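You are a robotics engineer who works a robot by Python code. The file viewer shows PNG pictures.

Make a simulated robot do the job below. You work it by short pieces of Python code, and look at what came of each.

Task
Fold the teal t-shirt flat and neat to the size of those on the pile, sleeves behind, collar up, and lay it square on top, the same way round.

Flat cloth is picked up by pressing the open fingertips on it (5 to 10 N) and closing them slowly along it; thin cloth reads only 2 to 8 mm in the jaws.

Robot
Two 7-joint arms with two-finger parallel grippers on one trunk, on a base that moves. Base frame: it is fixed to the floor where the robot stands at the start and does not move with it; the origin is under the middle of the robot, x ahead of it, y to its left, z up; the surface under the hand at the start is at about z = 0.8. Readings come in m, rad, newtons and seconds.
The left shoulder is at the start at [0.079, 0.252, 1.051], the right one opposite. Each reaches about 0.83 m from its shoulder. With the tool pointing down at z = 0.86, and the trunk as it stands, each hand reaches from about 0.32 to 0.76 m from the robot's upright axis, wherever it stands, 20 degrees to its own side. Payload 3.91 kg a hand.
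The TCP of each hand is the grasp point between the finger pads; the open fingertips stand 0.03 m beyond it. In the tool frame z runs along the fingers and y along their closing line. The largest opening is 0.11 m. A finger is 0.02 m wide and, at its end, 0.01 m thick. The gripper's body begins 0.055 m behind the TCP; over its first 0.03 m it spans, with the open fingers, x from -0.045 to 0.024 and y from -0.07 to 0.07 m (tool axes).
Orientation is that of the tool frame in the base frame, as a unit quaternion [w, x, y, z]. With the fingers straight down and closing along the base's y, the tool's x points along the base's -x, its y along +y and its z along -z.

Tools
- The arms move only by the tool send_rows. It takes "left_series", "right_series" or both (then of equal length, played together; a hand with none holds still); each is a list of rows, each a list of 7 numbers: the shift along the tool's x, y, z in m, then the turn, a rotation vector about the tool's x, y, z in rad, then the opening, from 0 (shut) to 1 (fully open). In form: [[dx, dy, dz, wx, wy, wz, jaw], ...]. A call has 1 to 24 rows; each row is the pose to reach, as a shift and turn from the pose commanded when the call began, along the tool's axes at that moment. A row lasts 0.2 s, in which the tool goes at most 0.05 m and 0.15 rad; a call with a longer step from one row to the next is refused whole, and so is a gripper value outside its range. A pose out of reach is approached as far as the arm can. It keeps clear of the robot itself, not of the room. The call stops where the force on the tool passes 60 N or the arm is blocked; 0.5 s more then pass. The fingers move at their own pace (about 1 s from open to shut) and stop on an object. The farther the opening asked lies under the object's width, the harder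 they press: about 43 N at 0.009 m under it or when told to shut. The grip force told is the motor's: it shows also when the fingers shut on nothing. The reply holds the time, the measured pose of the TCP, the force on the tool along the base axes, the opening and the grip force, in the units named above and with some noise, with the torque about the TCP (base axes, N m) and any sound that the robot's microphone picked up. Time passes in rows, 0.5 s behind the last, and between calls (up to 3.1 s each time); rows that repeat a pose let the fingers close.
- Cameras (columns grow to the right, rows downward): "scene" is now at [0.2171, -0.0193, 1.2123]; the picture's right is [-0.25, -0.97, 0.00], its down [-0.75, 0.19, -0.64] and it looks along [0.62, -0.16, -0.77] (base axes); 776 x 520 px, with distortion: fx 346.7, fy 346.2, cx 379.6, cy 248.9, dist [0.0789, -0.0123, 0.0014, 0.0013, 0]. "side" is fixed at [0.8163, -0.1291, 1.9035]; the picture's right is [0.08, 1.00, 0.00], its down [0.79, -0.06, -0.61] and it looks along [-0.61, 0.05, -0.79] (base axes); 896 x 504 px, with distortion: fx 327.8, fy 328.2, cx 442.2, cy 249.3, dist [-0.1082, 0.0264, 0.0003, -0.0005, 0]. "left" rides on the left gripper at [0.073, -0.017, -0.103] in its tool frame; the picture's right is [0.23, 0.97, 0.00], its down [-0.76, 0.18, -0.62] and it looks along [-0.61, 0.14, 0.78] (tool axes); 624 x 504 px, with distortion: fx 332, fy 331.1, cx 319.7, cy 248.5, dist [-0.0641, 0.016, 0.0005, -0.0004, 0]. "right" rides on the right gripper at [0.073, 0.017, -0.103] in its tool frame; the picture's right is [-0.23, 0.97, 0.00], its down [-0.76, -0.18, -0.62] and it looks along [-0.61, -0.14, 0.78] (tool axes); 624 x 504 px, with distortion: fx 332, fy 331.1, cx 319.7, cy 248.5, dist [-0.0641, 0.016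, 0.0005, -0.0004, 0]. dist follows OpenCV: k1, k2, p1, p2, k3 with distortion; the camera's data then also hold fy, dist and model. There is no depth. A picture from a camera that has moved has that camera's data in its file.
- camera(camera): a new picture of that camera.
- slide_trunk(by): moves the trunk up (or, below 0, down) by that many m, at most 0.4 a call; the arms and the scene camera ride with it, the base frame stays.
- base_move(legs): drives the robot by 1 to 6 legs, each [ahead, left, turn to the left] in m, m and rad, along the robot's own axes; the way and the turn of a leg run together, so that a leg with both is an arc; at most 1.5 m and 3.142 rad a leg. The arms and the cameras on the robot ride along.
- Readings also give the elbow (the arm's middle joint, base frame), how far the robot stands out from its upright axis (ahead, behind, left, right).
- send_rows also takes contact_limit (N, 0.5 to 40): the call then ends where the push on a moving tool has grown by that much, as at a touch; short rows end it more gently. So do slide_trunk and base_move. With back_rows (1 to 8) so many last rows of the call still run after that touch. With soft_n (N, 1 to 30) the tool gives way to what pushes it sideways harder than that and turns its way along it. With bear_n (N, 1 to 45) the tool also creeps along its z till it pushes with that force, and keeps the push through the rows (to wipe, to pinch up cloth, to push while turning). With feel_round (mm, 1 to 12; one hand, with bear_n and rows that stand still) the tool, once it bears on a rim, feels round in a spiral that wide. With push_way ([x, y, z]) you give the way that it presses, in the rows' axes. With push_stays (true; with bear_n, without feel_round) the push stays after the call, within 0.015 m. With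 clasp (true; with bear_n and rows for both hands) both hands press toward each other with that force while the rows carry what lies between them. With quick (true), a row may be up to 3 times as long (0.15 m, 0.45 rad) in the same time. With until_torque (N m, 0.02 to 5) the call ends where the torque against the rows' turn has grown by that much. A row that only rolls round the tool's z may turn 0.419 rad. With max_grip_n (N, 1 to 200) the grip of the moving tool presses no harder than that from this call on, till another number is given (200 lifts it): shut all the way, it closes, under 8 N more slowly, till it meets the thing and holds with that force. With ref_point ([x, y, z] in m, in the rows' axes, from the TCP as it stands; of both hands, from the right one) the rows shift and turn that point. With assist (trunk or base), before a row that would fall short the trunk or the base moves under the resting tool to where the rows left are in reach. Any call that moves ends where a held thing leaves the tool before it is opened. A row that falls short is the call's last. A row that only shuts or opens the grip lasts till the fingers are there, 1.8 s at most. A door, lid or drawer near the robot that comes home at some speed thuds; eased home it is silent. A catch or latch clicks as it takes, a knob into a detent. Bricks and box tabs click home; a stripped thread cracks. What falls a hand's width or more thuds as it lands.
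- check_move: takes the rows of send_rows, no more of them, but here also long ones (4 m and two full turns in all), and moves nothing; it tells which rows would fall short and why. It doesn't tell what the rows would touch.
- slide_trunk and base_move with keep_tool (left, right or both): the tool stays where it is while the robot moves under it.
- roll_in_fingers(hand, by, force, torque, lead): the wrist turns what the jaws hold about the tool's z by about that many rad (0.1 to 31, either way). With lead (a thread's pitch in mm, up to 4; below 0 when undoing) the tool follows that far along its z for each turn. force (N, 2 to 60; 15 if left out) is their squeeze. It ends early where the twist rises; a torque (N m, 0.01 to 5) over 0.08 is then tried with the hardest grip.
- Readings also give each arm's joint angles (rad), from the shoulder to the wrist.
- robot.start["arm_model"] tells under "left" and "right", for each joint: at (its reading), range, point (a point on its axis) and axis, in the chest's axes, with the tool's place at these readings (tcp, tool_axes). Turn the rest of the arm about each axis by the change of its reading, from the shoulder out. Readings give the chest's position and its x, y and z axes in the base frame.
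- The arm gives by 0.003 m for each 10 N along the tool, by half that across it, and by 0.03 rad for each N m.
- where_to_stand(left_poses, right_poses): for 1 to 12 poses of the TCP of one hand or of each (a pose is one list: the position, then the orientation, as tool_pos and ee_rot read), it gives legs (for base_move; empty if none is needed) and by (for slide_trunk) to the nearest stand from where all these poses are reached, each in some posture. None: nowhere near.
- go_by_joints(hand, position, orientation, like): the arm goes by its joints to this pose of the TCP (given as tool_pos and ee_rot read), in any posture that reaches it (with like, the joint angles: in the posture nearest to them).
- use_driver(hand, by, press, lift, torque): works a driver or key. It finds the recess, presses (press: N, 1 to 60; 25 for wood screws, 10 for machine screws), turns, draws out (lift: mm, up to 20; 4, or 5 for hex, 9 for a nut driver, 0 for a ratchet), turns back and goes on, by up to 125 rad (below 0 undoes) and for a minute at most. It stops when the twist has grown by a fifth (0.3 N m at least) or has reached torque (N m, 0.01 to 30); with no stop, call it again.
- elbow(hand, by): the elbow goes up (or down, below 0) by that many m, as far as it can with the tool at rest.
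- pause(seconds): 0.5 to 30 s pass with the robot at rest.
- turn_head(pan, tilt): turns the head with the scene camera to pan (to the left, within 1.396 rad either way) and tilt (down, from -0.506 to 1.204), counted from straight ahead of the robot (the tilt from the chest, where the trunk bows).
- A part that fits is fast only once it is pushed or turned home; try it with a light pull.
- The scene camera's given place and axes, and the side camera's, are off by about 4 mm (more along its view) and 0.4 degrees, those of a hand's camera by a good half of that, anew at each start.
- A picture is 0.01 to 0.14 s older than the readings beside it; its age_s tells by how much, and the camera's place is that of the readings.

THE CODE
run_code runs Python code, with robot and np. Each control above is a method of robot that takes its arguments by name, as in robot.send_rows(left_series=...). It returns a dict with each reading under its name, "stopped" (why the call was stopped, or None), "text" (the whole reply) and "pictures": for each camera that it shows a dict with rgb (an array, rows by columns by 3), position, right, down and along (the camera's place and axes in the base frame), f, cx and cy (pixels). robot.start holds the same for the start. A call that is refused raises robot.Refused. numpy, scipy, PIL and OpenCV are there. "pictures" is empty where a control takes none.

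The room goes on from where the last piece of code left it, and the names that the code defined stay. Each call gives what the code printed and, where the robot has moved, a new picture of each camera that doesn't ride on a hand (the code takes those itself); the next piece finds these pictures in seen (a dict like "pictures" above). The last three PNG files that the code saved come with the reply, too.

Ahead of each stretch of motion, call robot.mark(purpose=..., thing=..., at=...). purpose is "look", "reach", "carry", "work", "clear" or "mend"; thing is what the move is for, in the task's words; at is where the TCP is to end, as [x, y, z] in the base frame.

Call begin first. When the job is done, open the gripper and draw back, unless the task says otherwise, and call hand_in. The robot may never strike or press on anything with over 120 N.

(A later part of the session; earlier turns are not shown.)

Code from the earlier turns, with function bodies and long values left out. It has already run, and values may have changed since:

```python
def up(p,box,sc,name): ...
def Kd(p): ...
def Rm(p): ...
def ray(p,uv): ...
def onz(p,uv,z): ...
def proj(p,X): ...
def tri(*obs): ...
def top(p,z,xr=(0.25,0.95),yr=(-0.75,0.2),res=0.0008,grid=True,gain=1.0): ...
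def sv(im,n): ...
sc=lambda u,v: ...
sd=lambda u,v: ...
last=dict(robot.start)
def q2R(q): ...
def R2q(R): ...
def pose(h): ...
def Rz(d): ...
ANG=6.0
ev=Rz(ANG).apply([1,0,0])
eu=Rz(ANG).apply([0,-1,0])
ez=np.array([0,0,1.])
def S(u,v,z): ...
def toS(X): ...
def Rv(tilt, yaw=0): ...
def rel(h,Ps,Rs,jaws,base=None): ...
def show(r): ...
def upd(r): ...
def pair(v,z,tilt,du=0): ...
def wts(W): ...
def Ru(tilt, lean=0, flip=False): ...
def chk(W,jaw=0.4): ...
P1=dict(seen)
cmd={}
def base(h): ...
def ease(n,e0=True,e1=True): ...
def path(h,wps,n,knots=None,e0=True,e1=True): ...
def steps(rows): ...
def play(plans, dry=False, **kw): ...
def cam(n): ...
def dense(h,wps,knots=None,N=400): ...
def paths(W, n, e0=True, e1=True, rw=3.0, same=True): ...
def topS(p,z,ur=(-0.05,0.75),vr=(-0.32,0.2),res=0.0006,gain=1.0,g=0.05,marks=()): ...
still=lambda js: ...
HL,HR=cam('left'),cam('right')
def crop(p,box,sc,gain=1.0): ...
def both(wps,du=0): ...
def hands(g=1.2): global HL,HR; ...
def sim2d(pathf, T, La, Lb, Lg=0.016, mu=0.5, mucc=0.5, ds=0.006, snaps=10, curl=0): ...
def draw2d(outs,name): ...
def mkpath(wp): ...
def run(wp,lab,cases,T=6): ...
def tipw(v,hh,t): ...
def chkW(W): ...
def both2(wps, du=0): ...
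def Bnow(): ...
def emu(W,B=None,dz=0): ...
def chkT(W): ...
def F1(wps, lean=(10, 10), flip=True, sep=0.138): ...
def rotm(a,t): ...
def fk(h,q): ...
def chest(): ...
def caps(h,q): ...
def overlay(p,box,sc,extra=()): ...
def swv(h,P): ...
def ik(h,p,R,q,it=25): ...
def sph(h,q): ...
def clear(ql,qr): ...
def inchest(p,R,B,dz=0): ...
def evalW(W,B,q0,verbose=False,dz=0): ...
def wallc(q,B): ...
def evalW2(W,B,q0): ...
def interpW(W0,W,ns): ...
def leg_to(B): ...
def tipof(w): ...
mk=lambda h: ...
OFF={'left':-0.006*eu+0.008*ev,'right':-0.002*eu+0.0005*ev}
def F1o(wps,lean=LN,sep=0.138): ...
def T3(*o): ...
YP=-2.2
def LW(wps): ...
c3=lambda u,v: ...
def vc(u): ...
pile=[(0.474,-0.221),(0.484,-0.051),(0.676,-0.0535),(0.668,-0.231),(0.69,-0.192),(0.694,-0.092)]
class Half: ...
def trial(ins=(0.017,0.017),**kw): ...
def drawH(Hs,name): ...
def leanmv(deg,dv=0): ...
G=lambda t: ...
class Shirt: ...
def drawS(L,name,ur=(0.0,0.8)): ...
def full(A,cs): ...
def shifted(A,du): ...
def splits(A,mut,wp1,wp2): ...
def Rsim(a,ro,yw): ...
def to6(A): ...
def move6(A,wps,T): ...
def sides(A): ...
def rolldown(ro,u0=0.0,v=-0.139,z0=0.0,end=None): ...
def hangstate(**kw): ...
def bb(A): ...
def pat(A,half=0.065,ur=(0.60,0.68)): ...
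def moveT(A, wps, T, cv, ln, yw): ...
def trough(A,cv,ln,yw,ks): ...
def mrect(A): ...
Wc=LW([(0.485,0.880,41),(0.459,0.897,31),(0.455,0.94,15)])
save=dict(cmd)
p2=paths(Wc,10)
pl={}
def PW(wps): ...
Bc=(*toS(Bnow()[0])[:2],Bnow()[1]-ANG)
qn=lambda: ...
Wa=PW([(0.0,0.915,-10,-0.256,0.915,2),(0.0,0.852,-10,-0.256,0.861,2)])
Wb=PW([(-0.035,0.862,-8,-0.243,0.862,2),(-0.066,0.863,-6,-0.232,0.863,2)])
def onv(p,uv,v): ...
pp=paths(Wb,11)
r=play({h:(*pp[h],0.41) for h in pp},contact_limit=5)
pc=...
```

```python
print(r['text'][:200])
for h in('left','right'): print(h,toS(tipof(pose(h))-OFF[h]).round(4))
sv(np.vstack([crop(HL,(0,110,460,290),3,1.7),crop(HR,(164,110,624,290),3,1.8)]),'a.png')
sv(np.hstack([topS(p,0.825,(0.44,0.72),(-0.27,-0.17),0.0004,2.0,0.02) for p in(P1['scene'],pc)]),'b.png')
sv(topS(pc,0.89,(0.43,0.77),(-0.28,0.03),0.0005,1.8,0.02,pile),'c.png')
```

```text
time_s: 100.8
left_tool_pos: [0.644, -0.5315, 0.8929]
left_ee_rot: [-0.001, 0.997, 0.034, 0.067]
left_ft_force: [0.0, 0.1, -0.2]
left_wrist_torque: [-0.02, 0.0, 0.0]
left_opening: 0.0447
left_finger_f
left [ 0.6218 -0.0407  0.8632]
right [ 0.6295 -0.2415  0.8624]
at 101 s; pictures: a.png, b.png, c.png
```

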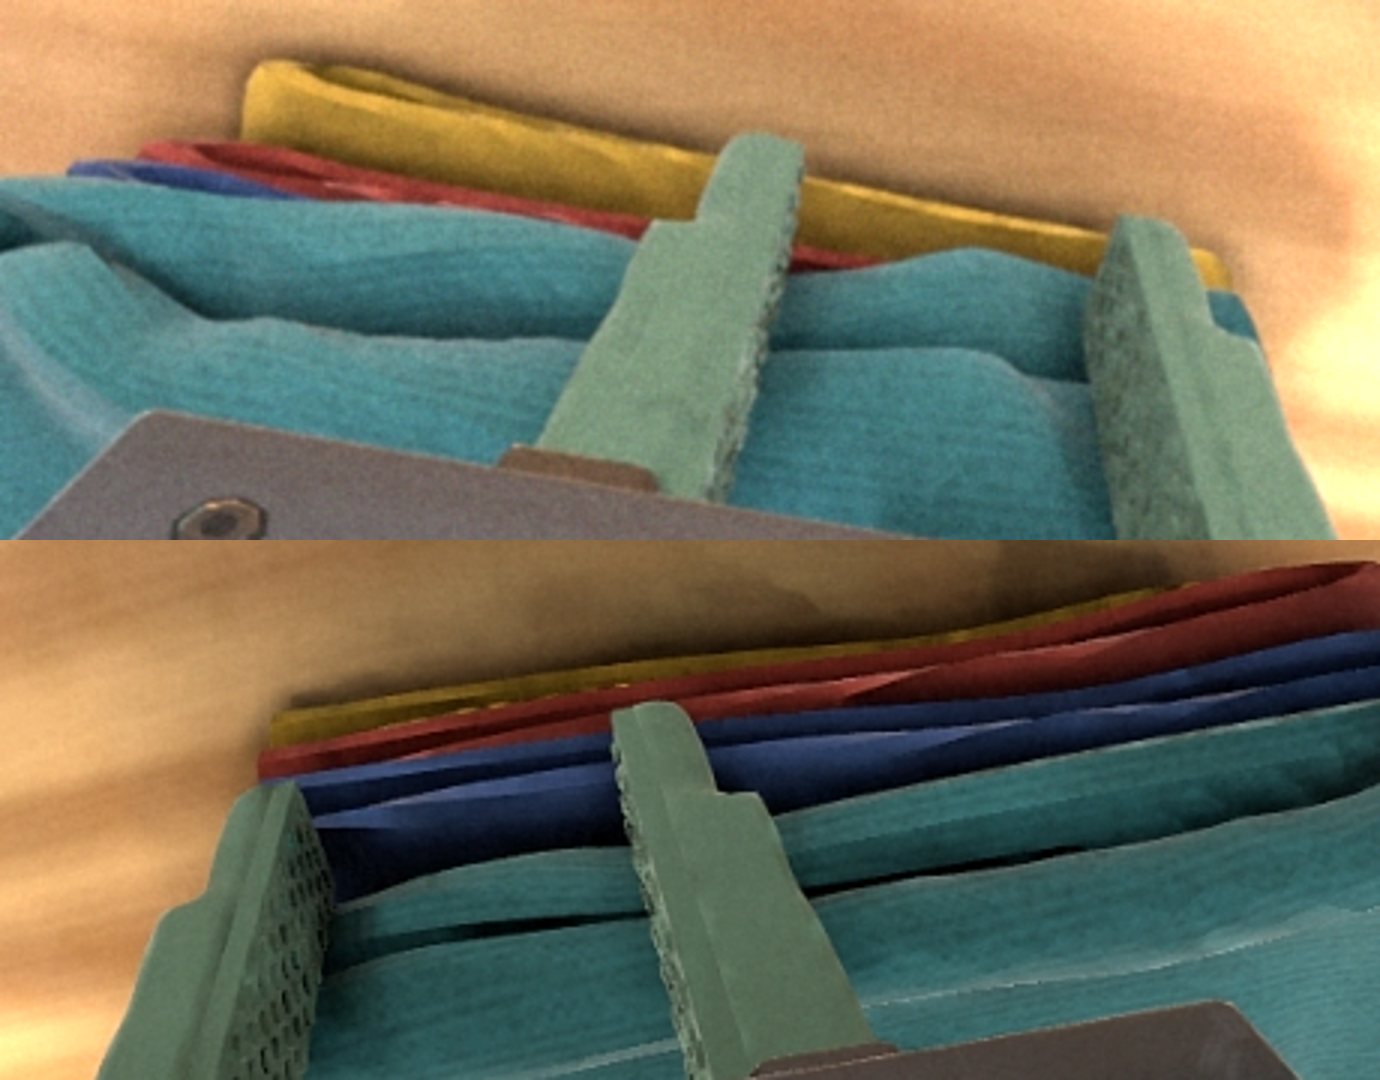

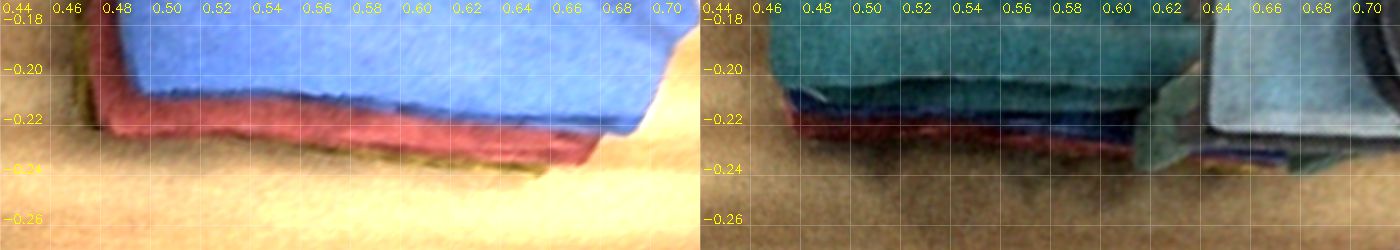

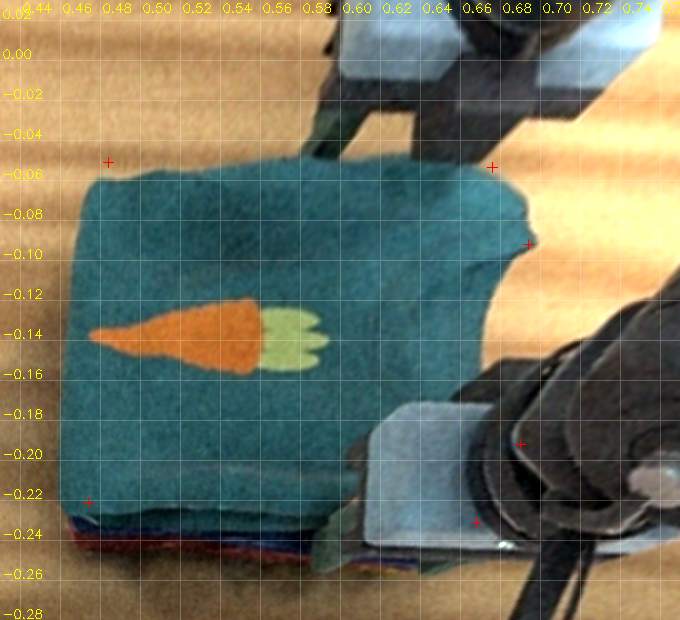

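```python
cmd.clear()
pp=paths(PW([(-0.0405,0.869,-8,-0.2415,0.868,2),(-0.056,0.870,-7,-0.233,0.869,2)]),6)
r=play({h:(*pp[h],0.41) for h in pp},contact_limit=4)
if r:
    pc=cam('scene'); b1=crop(pc,(230,170,470,410),3,1.7)
    pp=paths(PW([(-0.034,0.872,-8,-0.247,0.871,2),(-0.018,0.895,-8,-0.256,0.893,2),(-0.012,0.935,-8,-0.26,0.935,2)]),10)
    r=play({h:(*pp[h],0.41) for h in pp})
    hands(1.4); pc=cam('scene'); sv(np.hstack([b1,crop(pc,(230,170,470,410),3,1.7)]),'b.png'); sv(topS(pc,0.885,(0.43,0.77),(-0.28,0.03),0.0005,1.8,0.02,pile),'c.png')
```

```text
{'left_series': (np.float64(0.0046), np.float64(0.005)), 'right_series': (np.float64(0.0042), np.float64(0.004))}
stopped: None
left [0.6291, -0.5334, 0.8997] [-0.004, 0.998, 0.033, 0.058] F [0.9, 0.3, 0.3] open 0.0447 grip 0.0 q [1.97, -0.009, -1.71, 1.112, 1.475, -1.438, -1.484] elb [0.5781, -0.2309, 1.1321]
right [0.4494, -0.5648, 0.899] [0.016, -0.034, 0.999, 0.003] F [-0.2, 0.2, -0.2] open 0.0455 grip 0.0 q [1.986, 0.668, -1.735, 2.066, -1.7, 1.398, -2.251] elb [0.2439, -0.7959, 1.1378]
{'left_series': (np.float64(0.0123), np.float64(0.008)), 'right_series': (np.float64(0.0123), np.float64(0.0))}
stopped: None
left [0.6736, -0.5289, 0.9645] [-0.003, 0.997, 0.034, 0.064] F [0.1, 0.1, -0.2] open 0.0447 grip 0.2 q [2.072, -0.005, -1.669, 0.983, 1.543, -1.515, -1.63] elb [0.5791, -0.2311, 1.1649]
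right [0.4227, -0.5677, 0.9647] [0.017, -0.035, 0.999, 0.002] F [0.2, -0.1, -0.1] open 0.0455 grip 0.1 q [2.096, 0.742, -1.642, 2.185, -1.559, 1.501, -2.224] elb [0.2221, -0.808, 1.168]
at 105 s; pictures: scene, side, a.png, b.png, c.png
```

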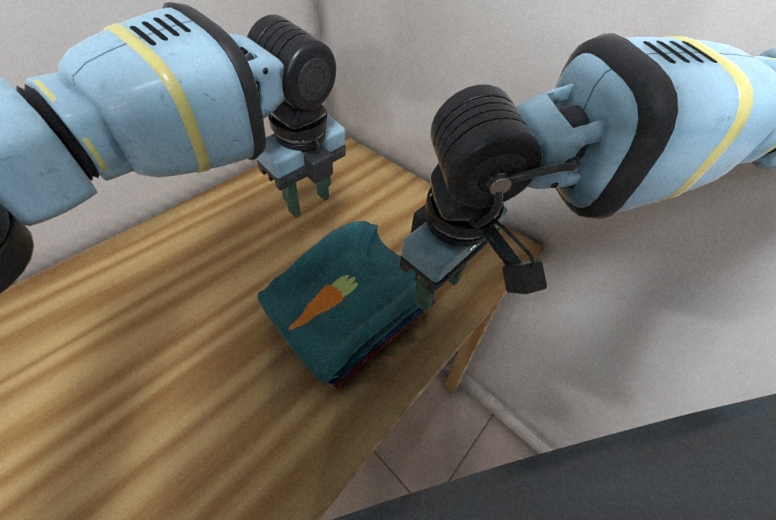

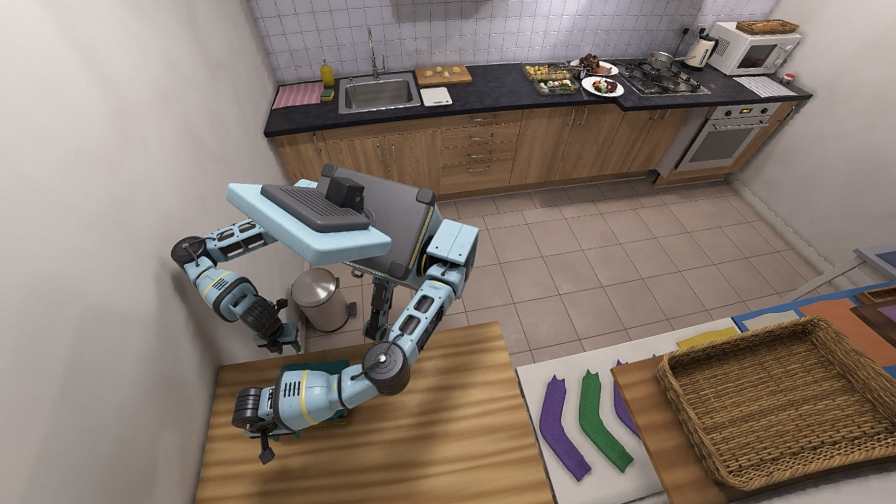

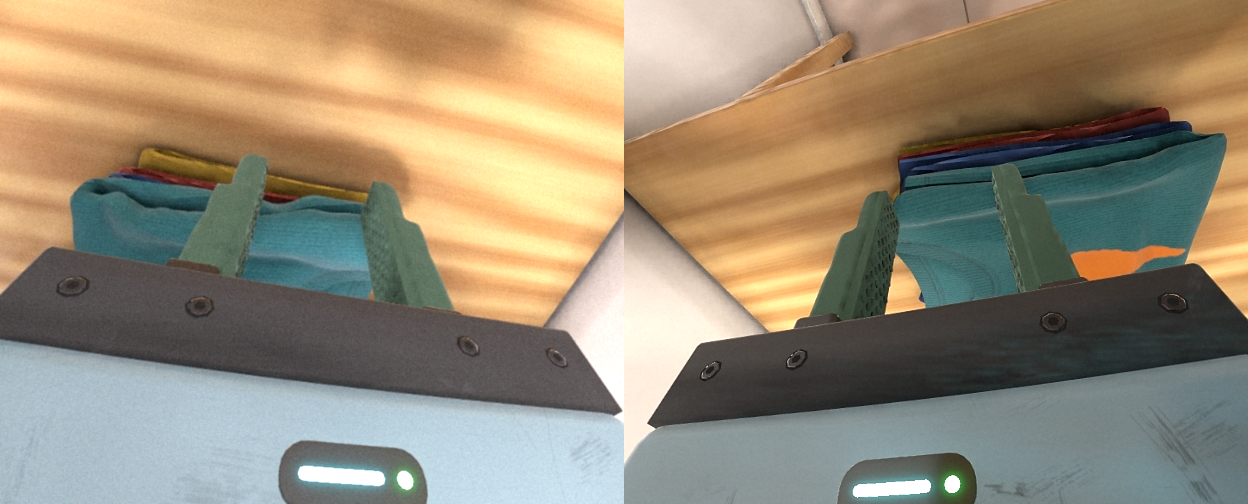

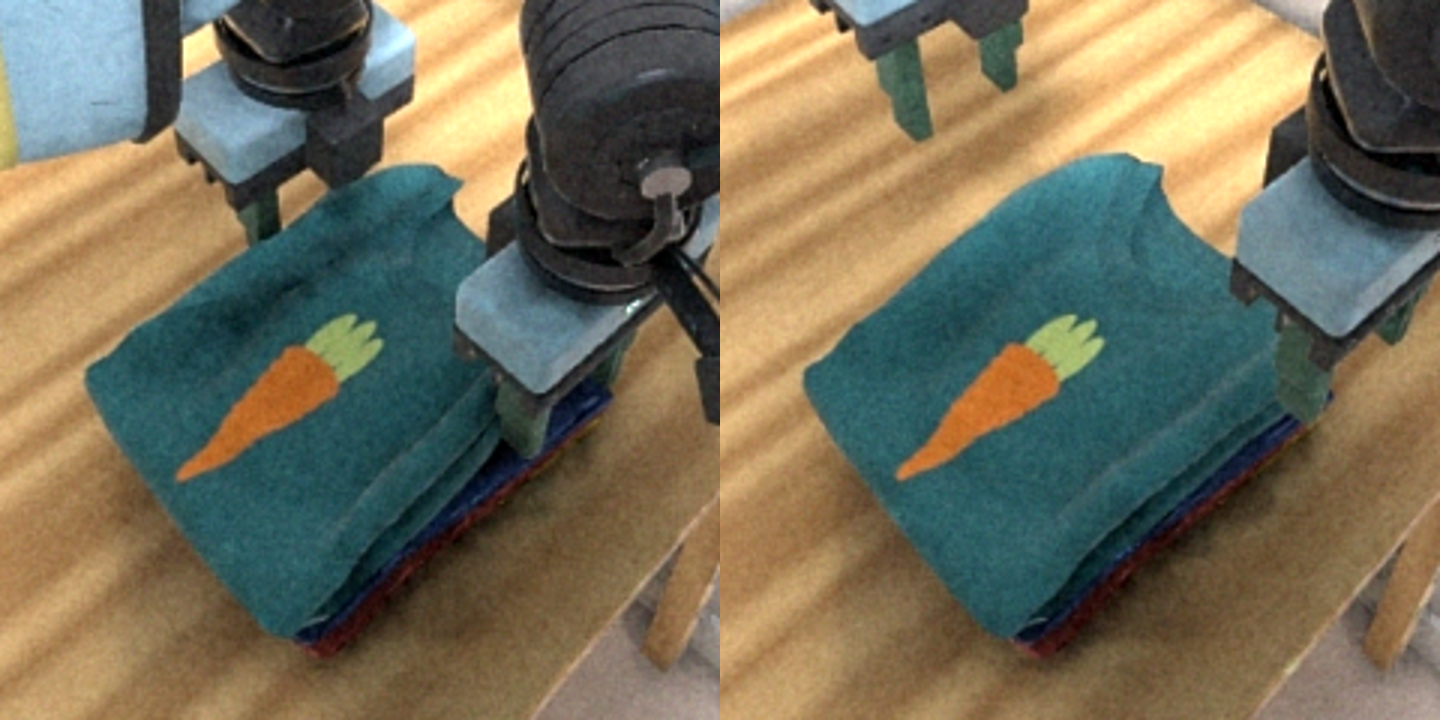

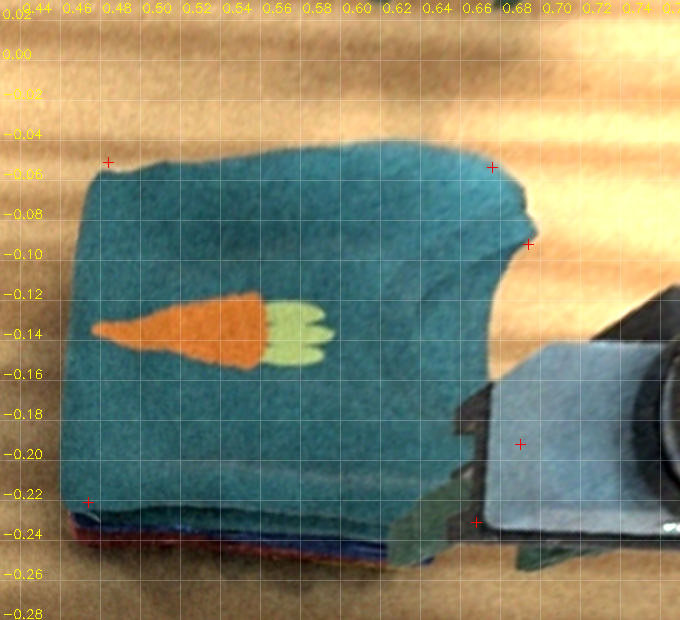

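```python
sv(crop(HL,(60,140,440,310),3.6,1.6),'a.png'); sv(crop(HR,(240,100,624,320),3.6,1.8),'b.png')
def sect(p,u,vr,zr,res=0.0003):
    pass
def line(p,uv,off=0):
    o,d=ray(p,uv); o=o-off; a=toS(o); dd=np.array([d@eu,d@ev,d[2]])
    return [tuple((a+dd*(z-a[2])/dd[2]).round(3)[[0,1]]) for z in(0.87,0.89,0.91)]
LO=-0.009*eu+0.012*ev
for row in(197,212,235,255,270): print('left row',row,np.array(line(HL,(305,row),LO)).tolist())
for uv in((331.5,232.5),(351,222.5),(300,257)): print('scene',uv,np.array(line(pc,uv)).tolist())
```

```text
left row 197 [[0.622, -0.043], [0.621, -0.035], [0.62, -0.027]]
left row 212 [[0.624, -0.054], [0.623, -0.044], [0.621, -0.035]]
left row 235 [[0.627, -0.071], [0.625, -0.06], [0.624, -0.049]]
left row 255 [[0.63, -0.088], [0.628, -0.075], [0.626, -0.063]]
left row 270 [[0.632, -0.101], [0.63, -0.087], [0.628, -0.073]]
scene (331.5, 232.5) [[0.641, -0.032], [0.63, -0.047], [0.619, -0.062]]
scene (351, 222.5) [[0.681, -0.039], [0.669, -0.054], [0.656, -0.069]]
scene (300, 257) [[0.569, -0.035], [0.562, -0.05], [0.554, -0.066]]
at 105 s; pictures: a.png, b.png
```

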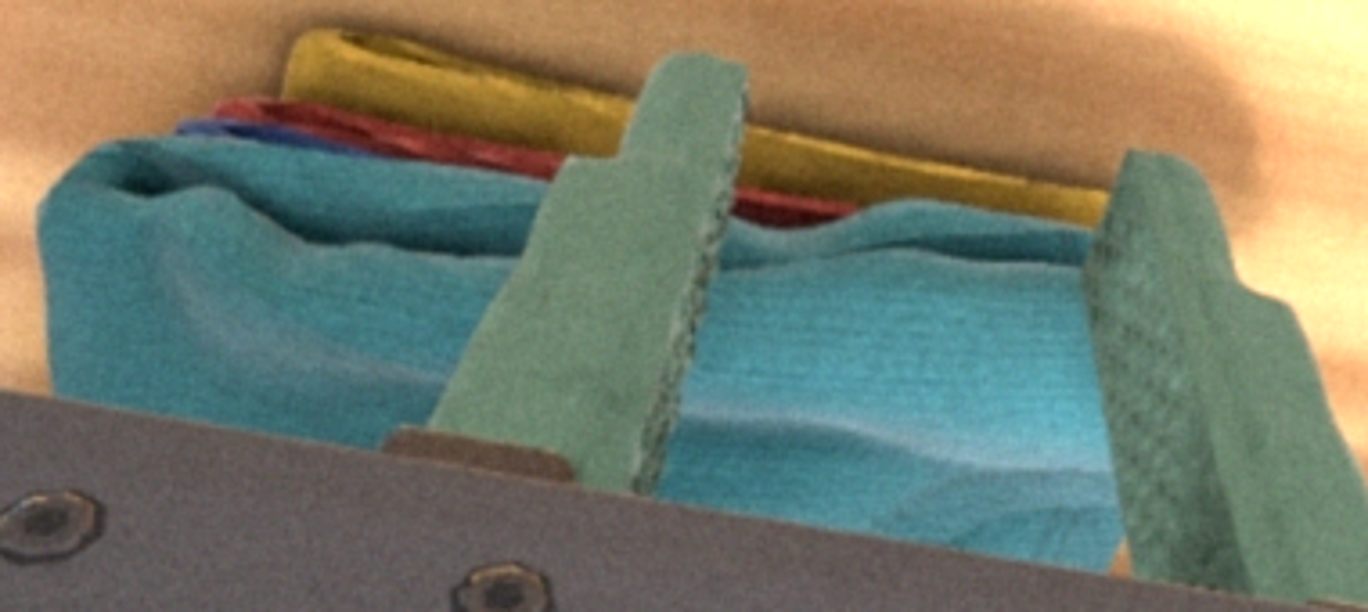

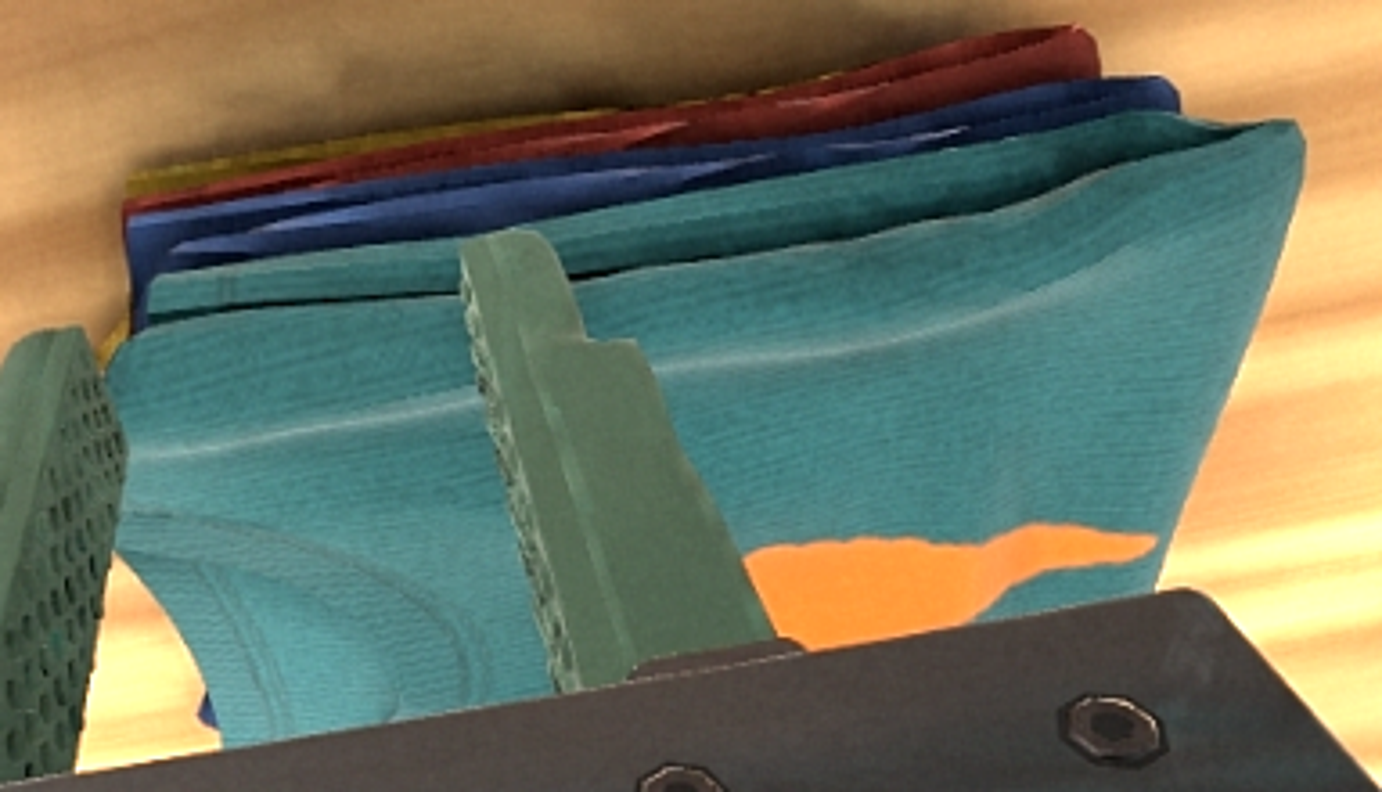

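```python
Wf={'left':[(S(0.52,-0.02,1.03),Rz(YP-5)*Ru(5,3,True)),(S(0.24,-0.04,1.07),Rz(YP-10)*Ru(8,3,True))],
    'right':[(S(0.625,-0.25,1.03),Rz(YP-5)*Ru(8,3,False)),(S(0.63,-0.235,1.12),Rz(YP-12)*Ru(20,6,False))]}
n=14; pp=paths(Wf,n)
print(evalW2({h:list(zip(*pp[h])) for h in pp},Bc,qn())[0])
robot.mark(purpose="clear",thing="teal t-shirt",at=[float(x) for x in Wf['left'][-1][0]])
r=play({h:(*pp[h],np.interp(np.arange(n),[0,3,10,n],[0.41,0.41,1,1])) for h in pp})
if r:
    ps=cam('side'); pc=cam('scene'); HR=cam('right')
    sv(np.hstack([topS(ps,0.885,(0.43,0.77),(-0.28,0.03),0.0005,1.6,0.02,pile),topS(pc,0.885,(0.43,0.77),(-0.28,0.03),0.0005,1.8,0.02,pile)]),'c.png')
    sv(np.hstack([crop(pc,(230,190,470,410),3,1.7),crop(ps,(255,345,375,455),6,1.5)]),'b.png'); sv(crop(HR,(0,0,624,330),2,1.4),'a.png')
```

```text
[0.0002667  0.11390782 0.08608012 0.12874365 1.0544009  0.03858612]
{'left_series': (np.float64(0.0389), np.float64(0.048)), 'right_series': (np.float64(0.02), np.float64(0.05))}
stopped: None
left [0.6034, -0.1582, 1.0702] [0.072, 0.996, -0.051, 0.02] F [0.0, 0.0, -0.1] open 0.1099 grip 0.1 q [2.225, 1.257, -1.424, 2.253, 1.824, -1.646, -1.761] elb [0.543, 0.164, 1.1819]
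right [0.4496, -0.5666, 1.1199] [0.035, 0.06, 0.982, -0.176] F [0.0, 0.3, -0.4] open 0.1099 grip 0.0 q [2.562, 0.497, -1.707, 2.004, -1.318, 1.77, -2.035] elb [0.252, -0.745, 1.3059]
at 108 s; pictures: scene, side, c.png, b.png, a.png
```

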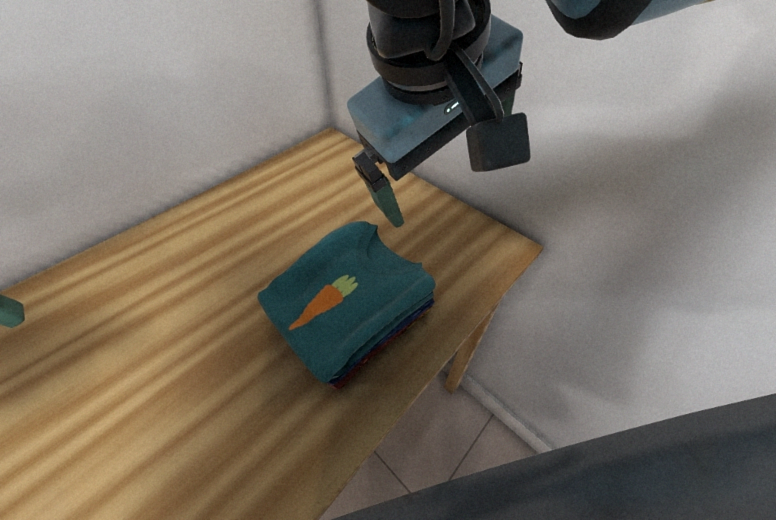

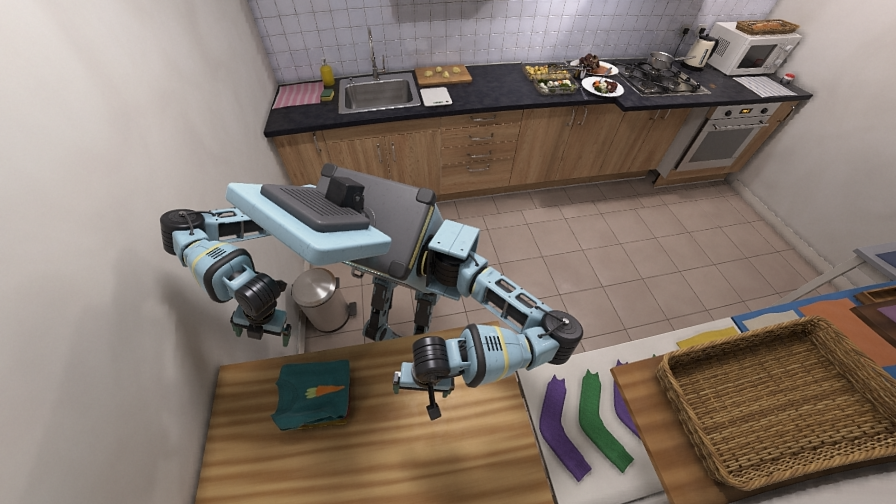

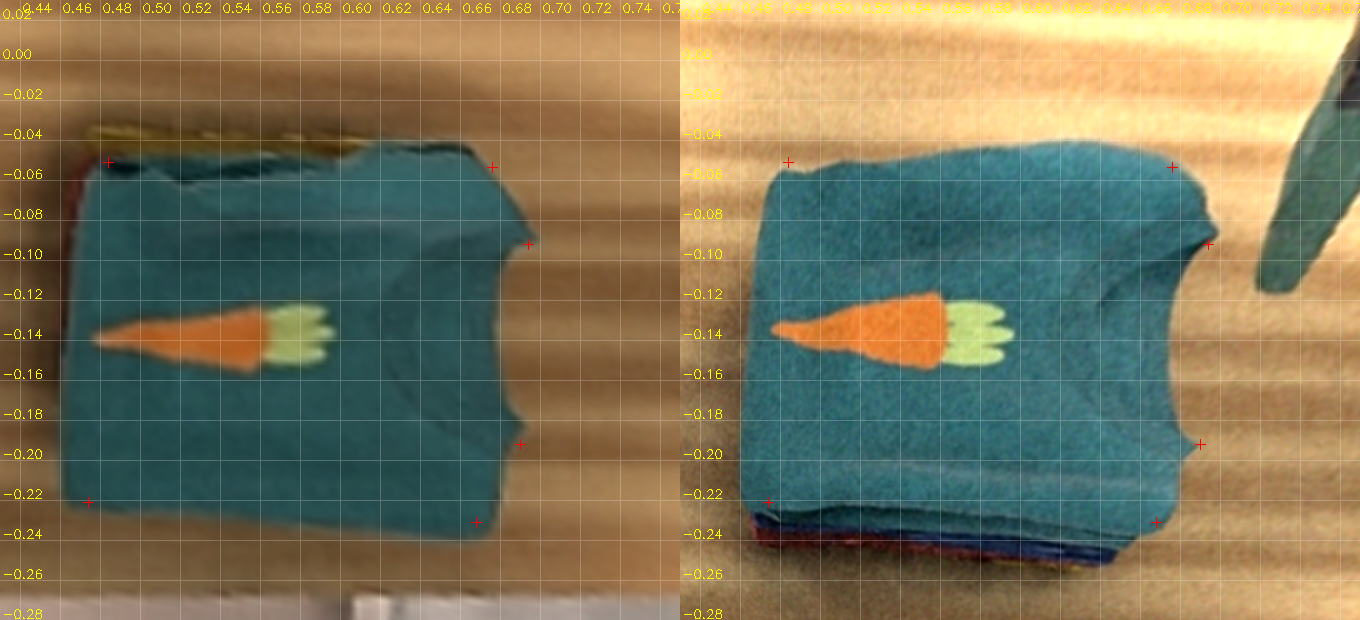

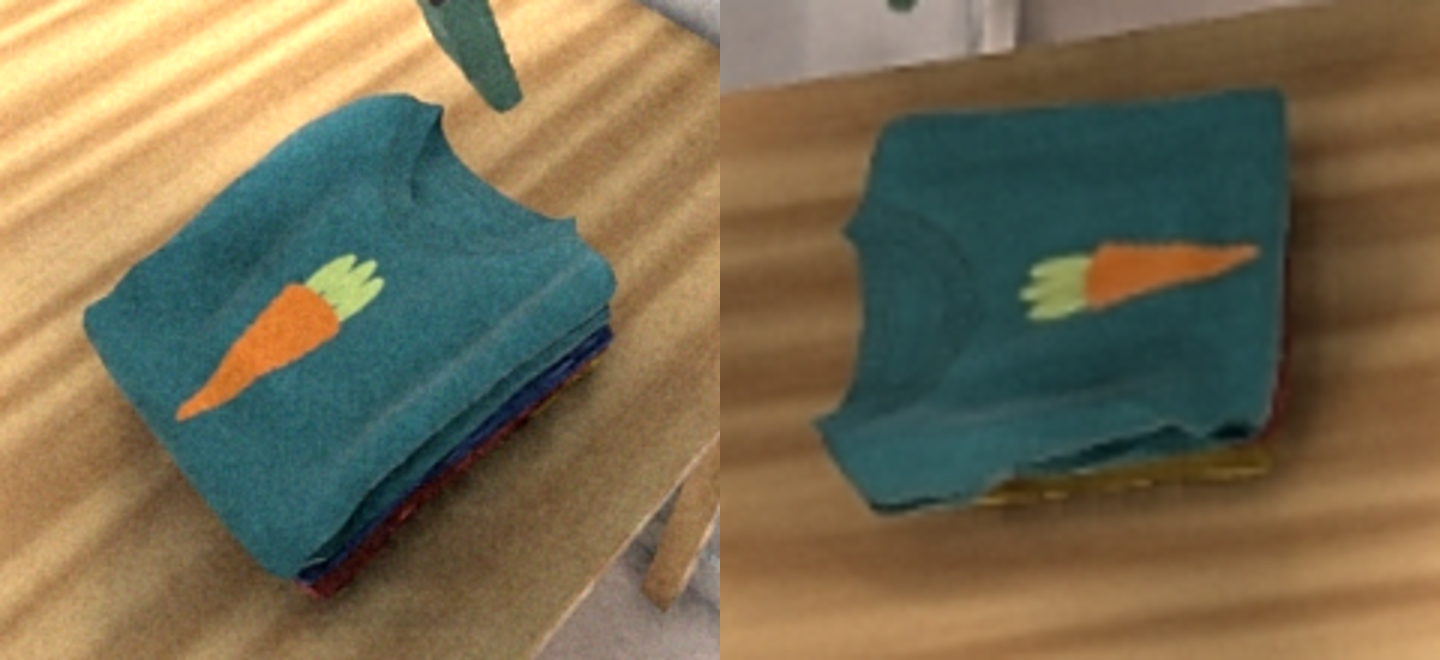

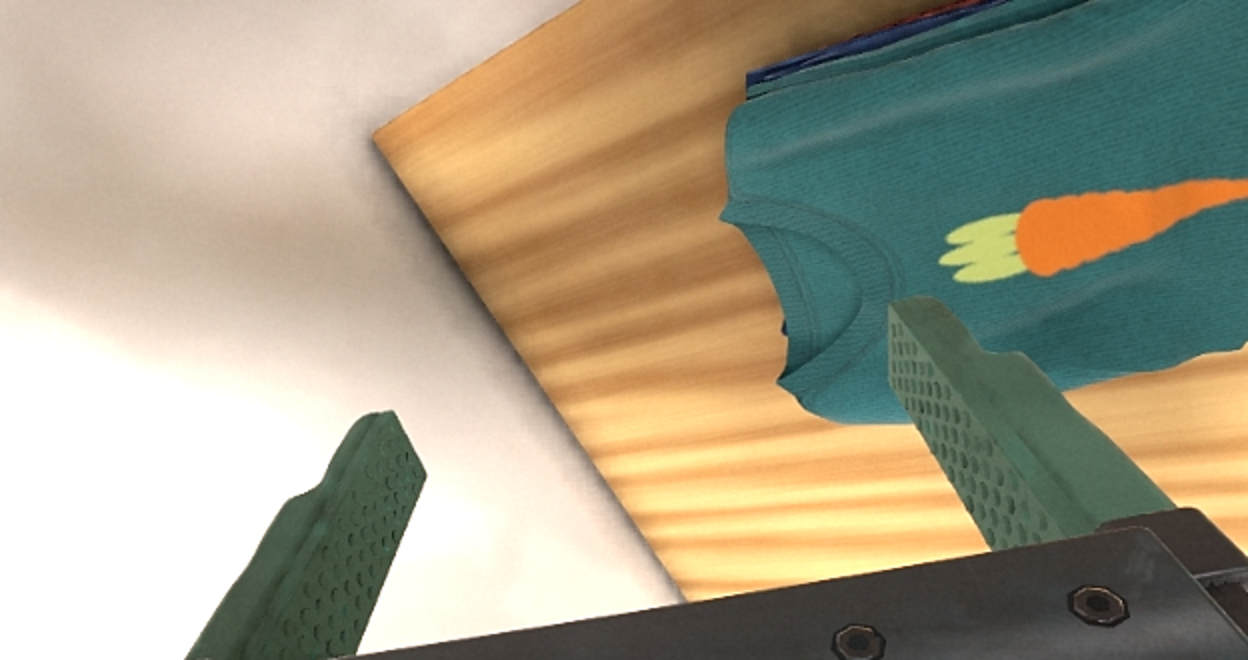

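```python
from PIL import Image
for c in ["scene","side","right"]:
    r = robot.camera(camera=c)
    p = r["pictures"][c]
    im = Image.fromarray(np.asarray(p["rgb"]).astype(np.uint8))
    im = im.resize((im.width*2, im.height*2), Image.LANCZOS)
    im.save(f"/tmp/final_{c}.png")
print(r["text"][:1500])
```

```text
taken
at 108 s; pictures: final_scene.png, final_side.png, final_right.png
```

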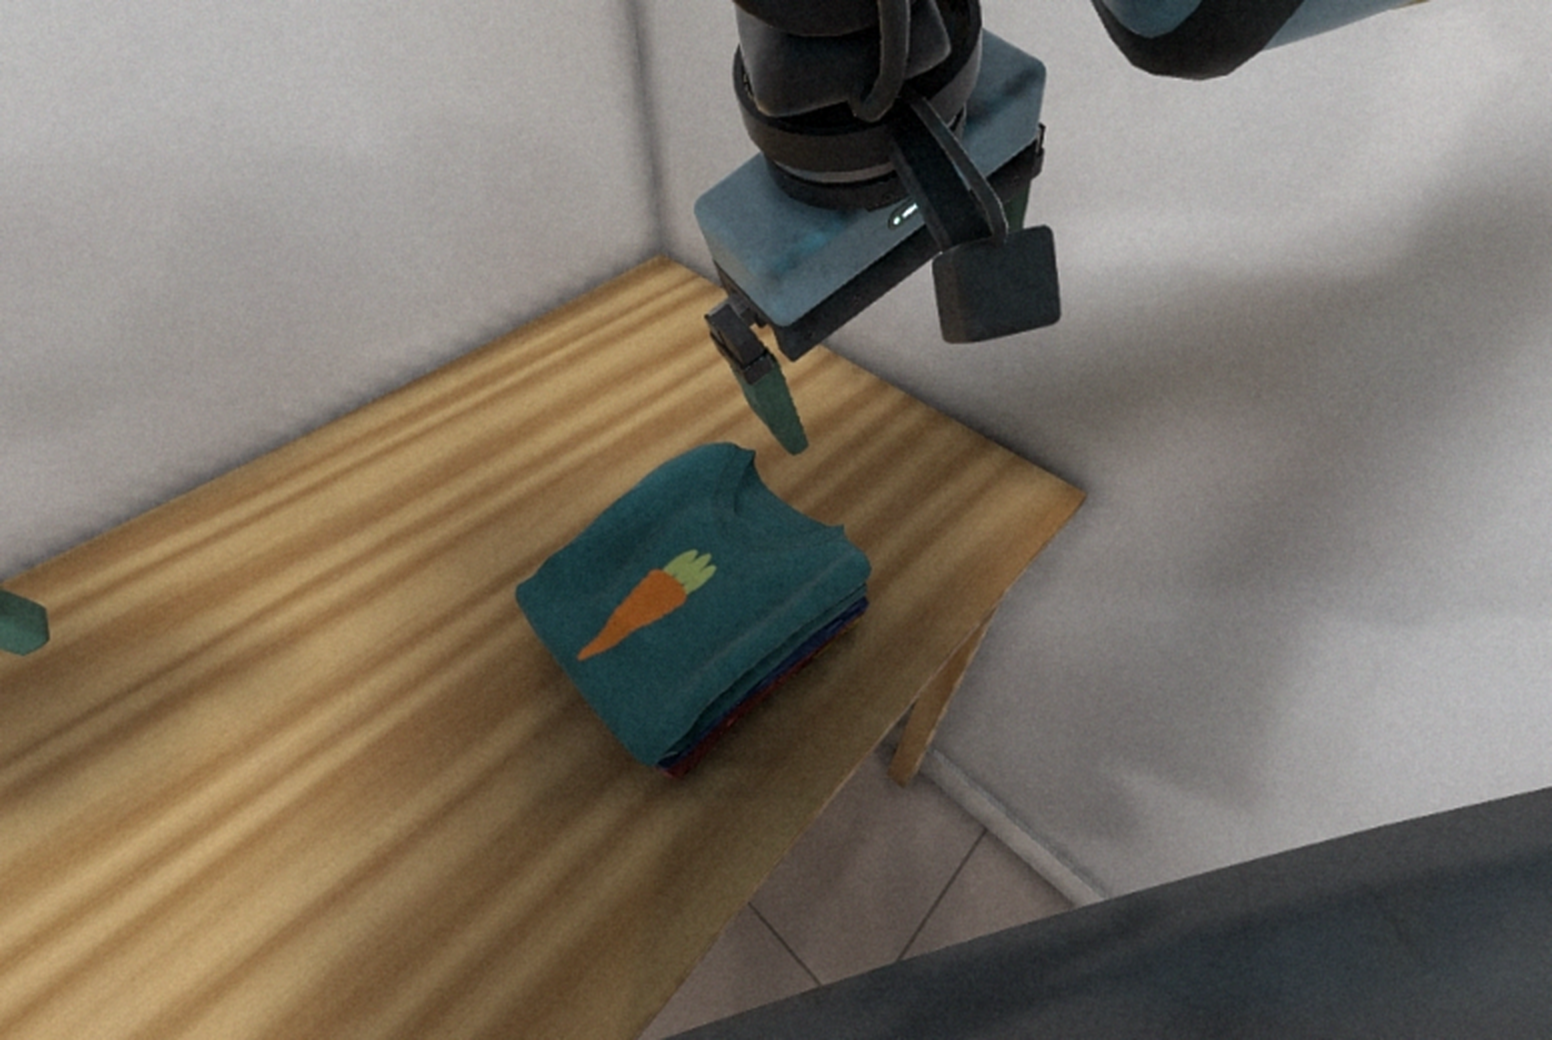

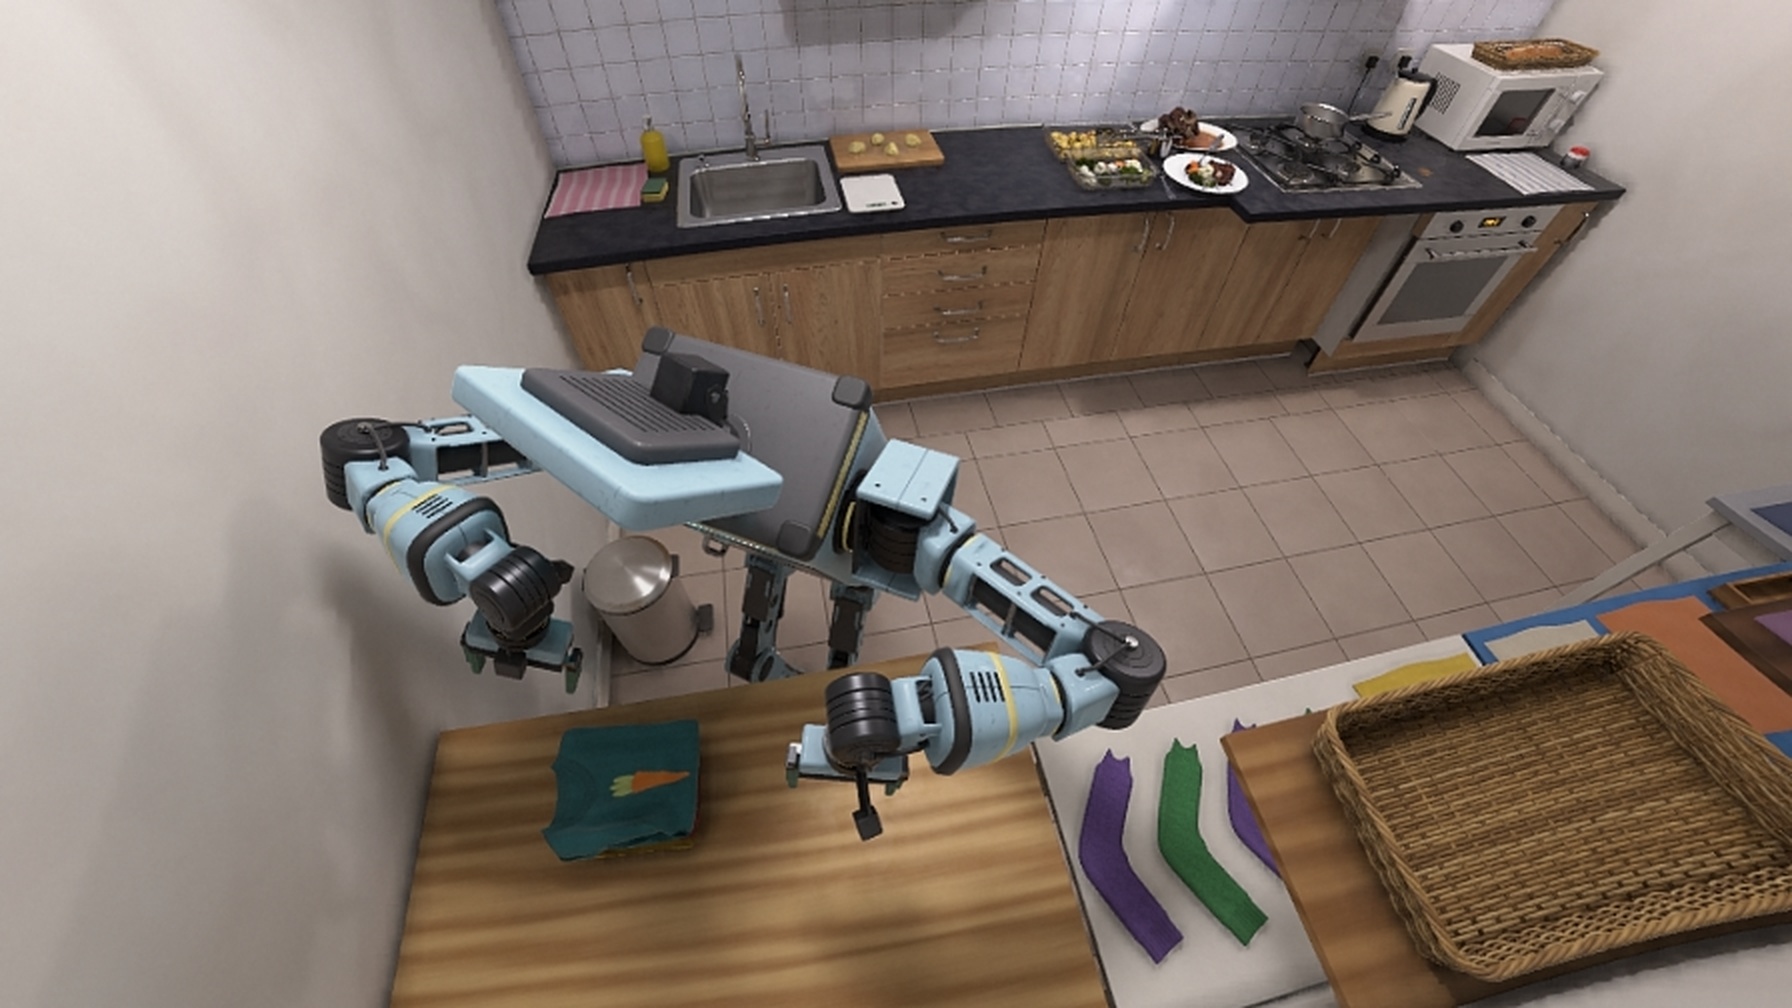

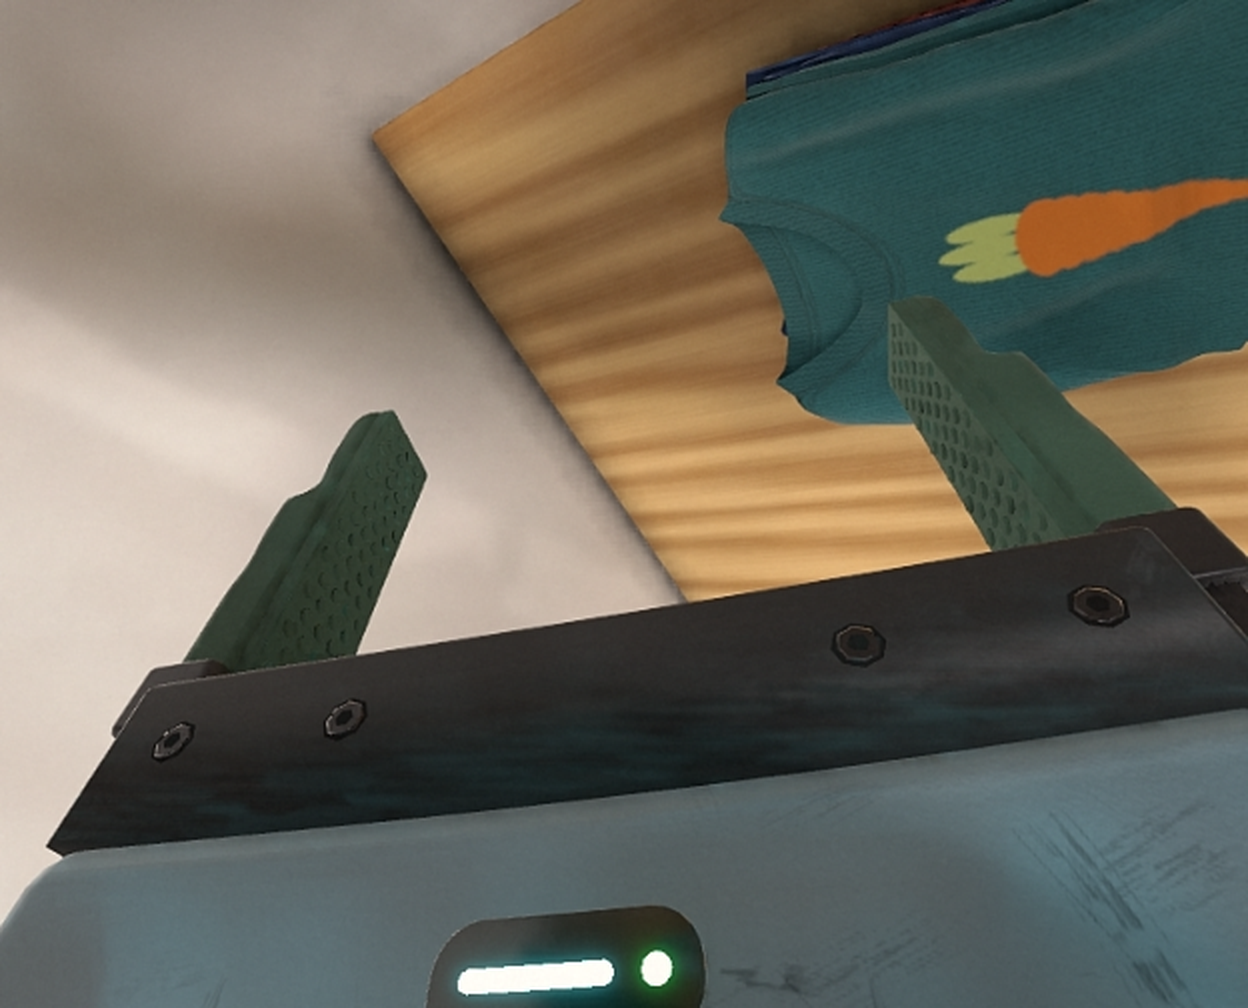

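Request:
hand_in()

```text
Handed in.
```

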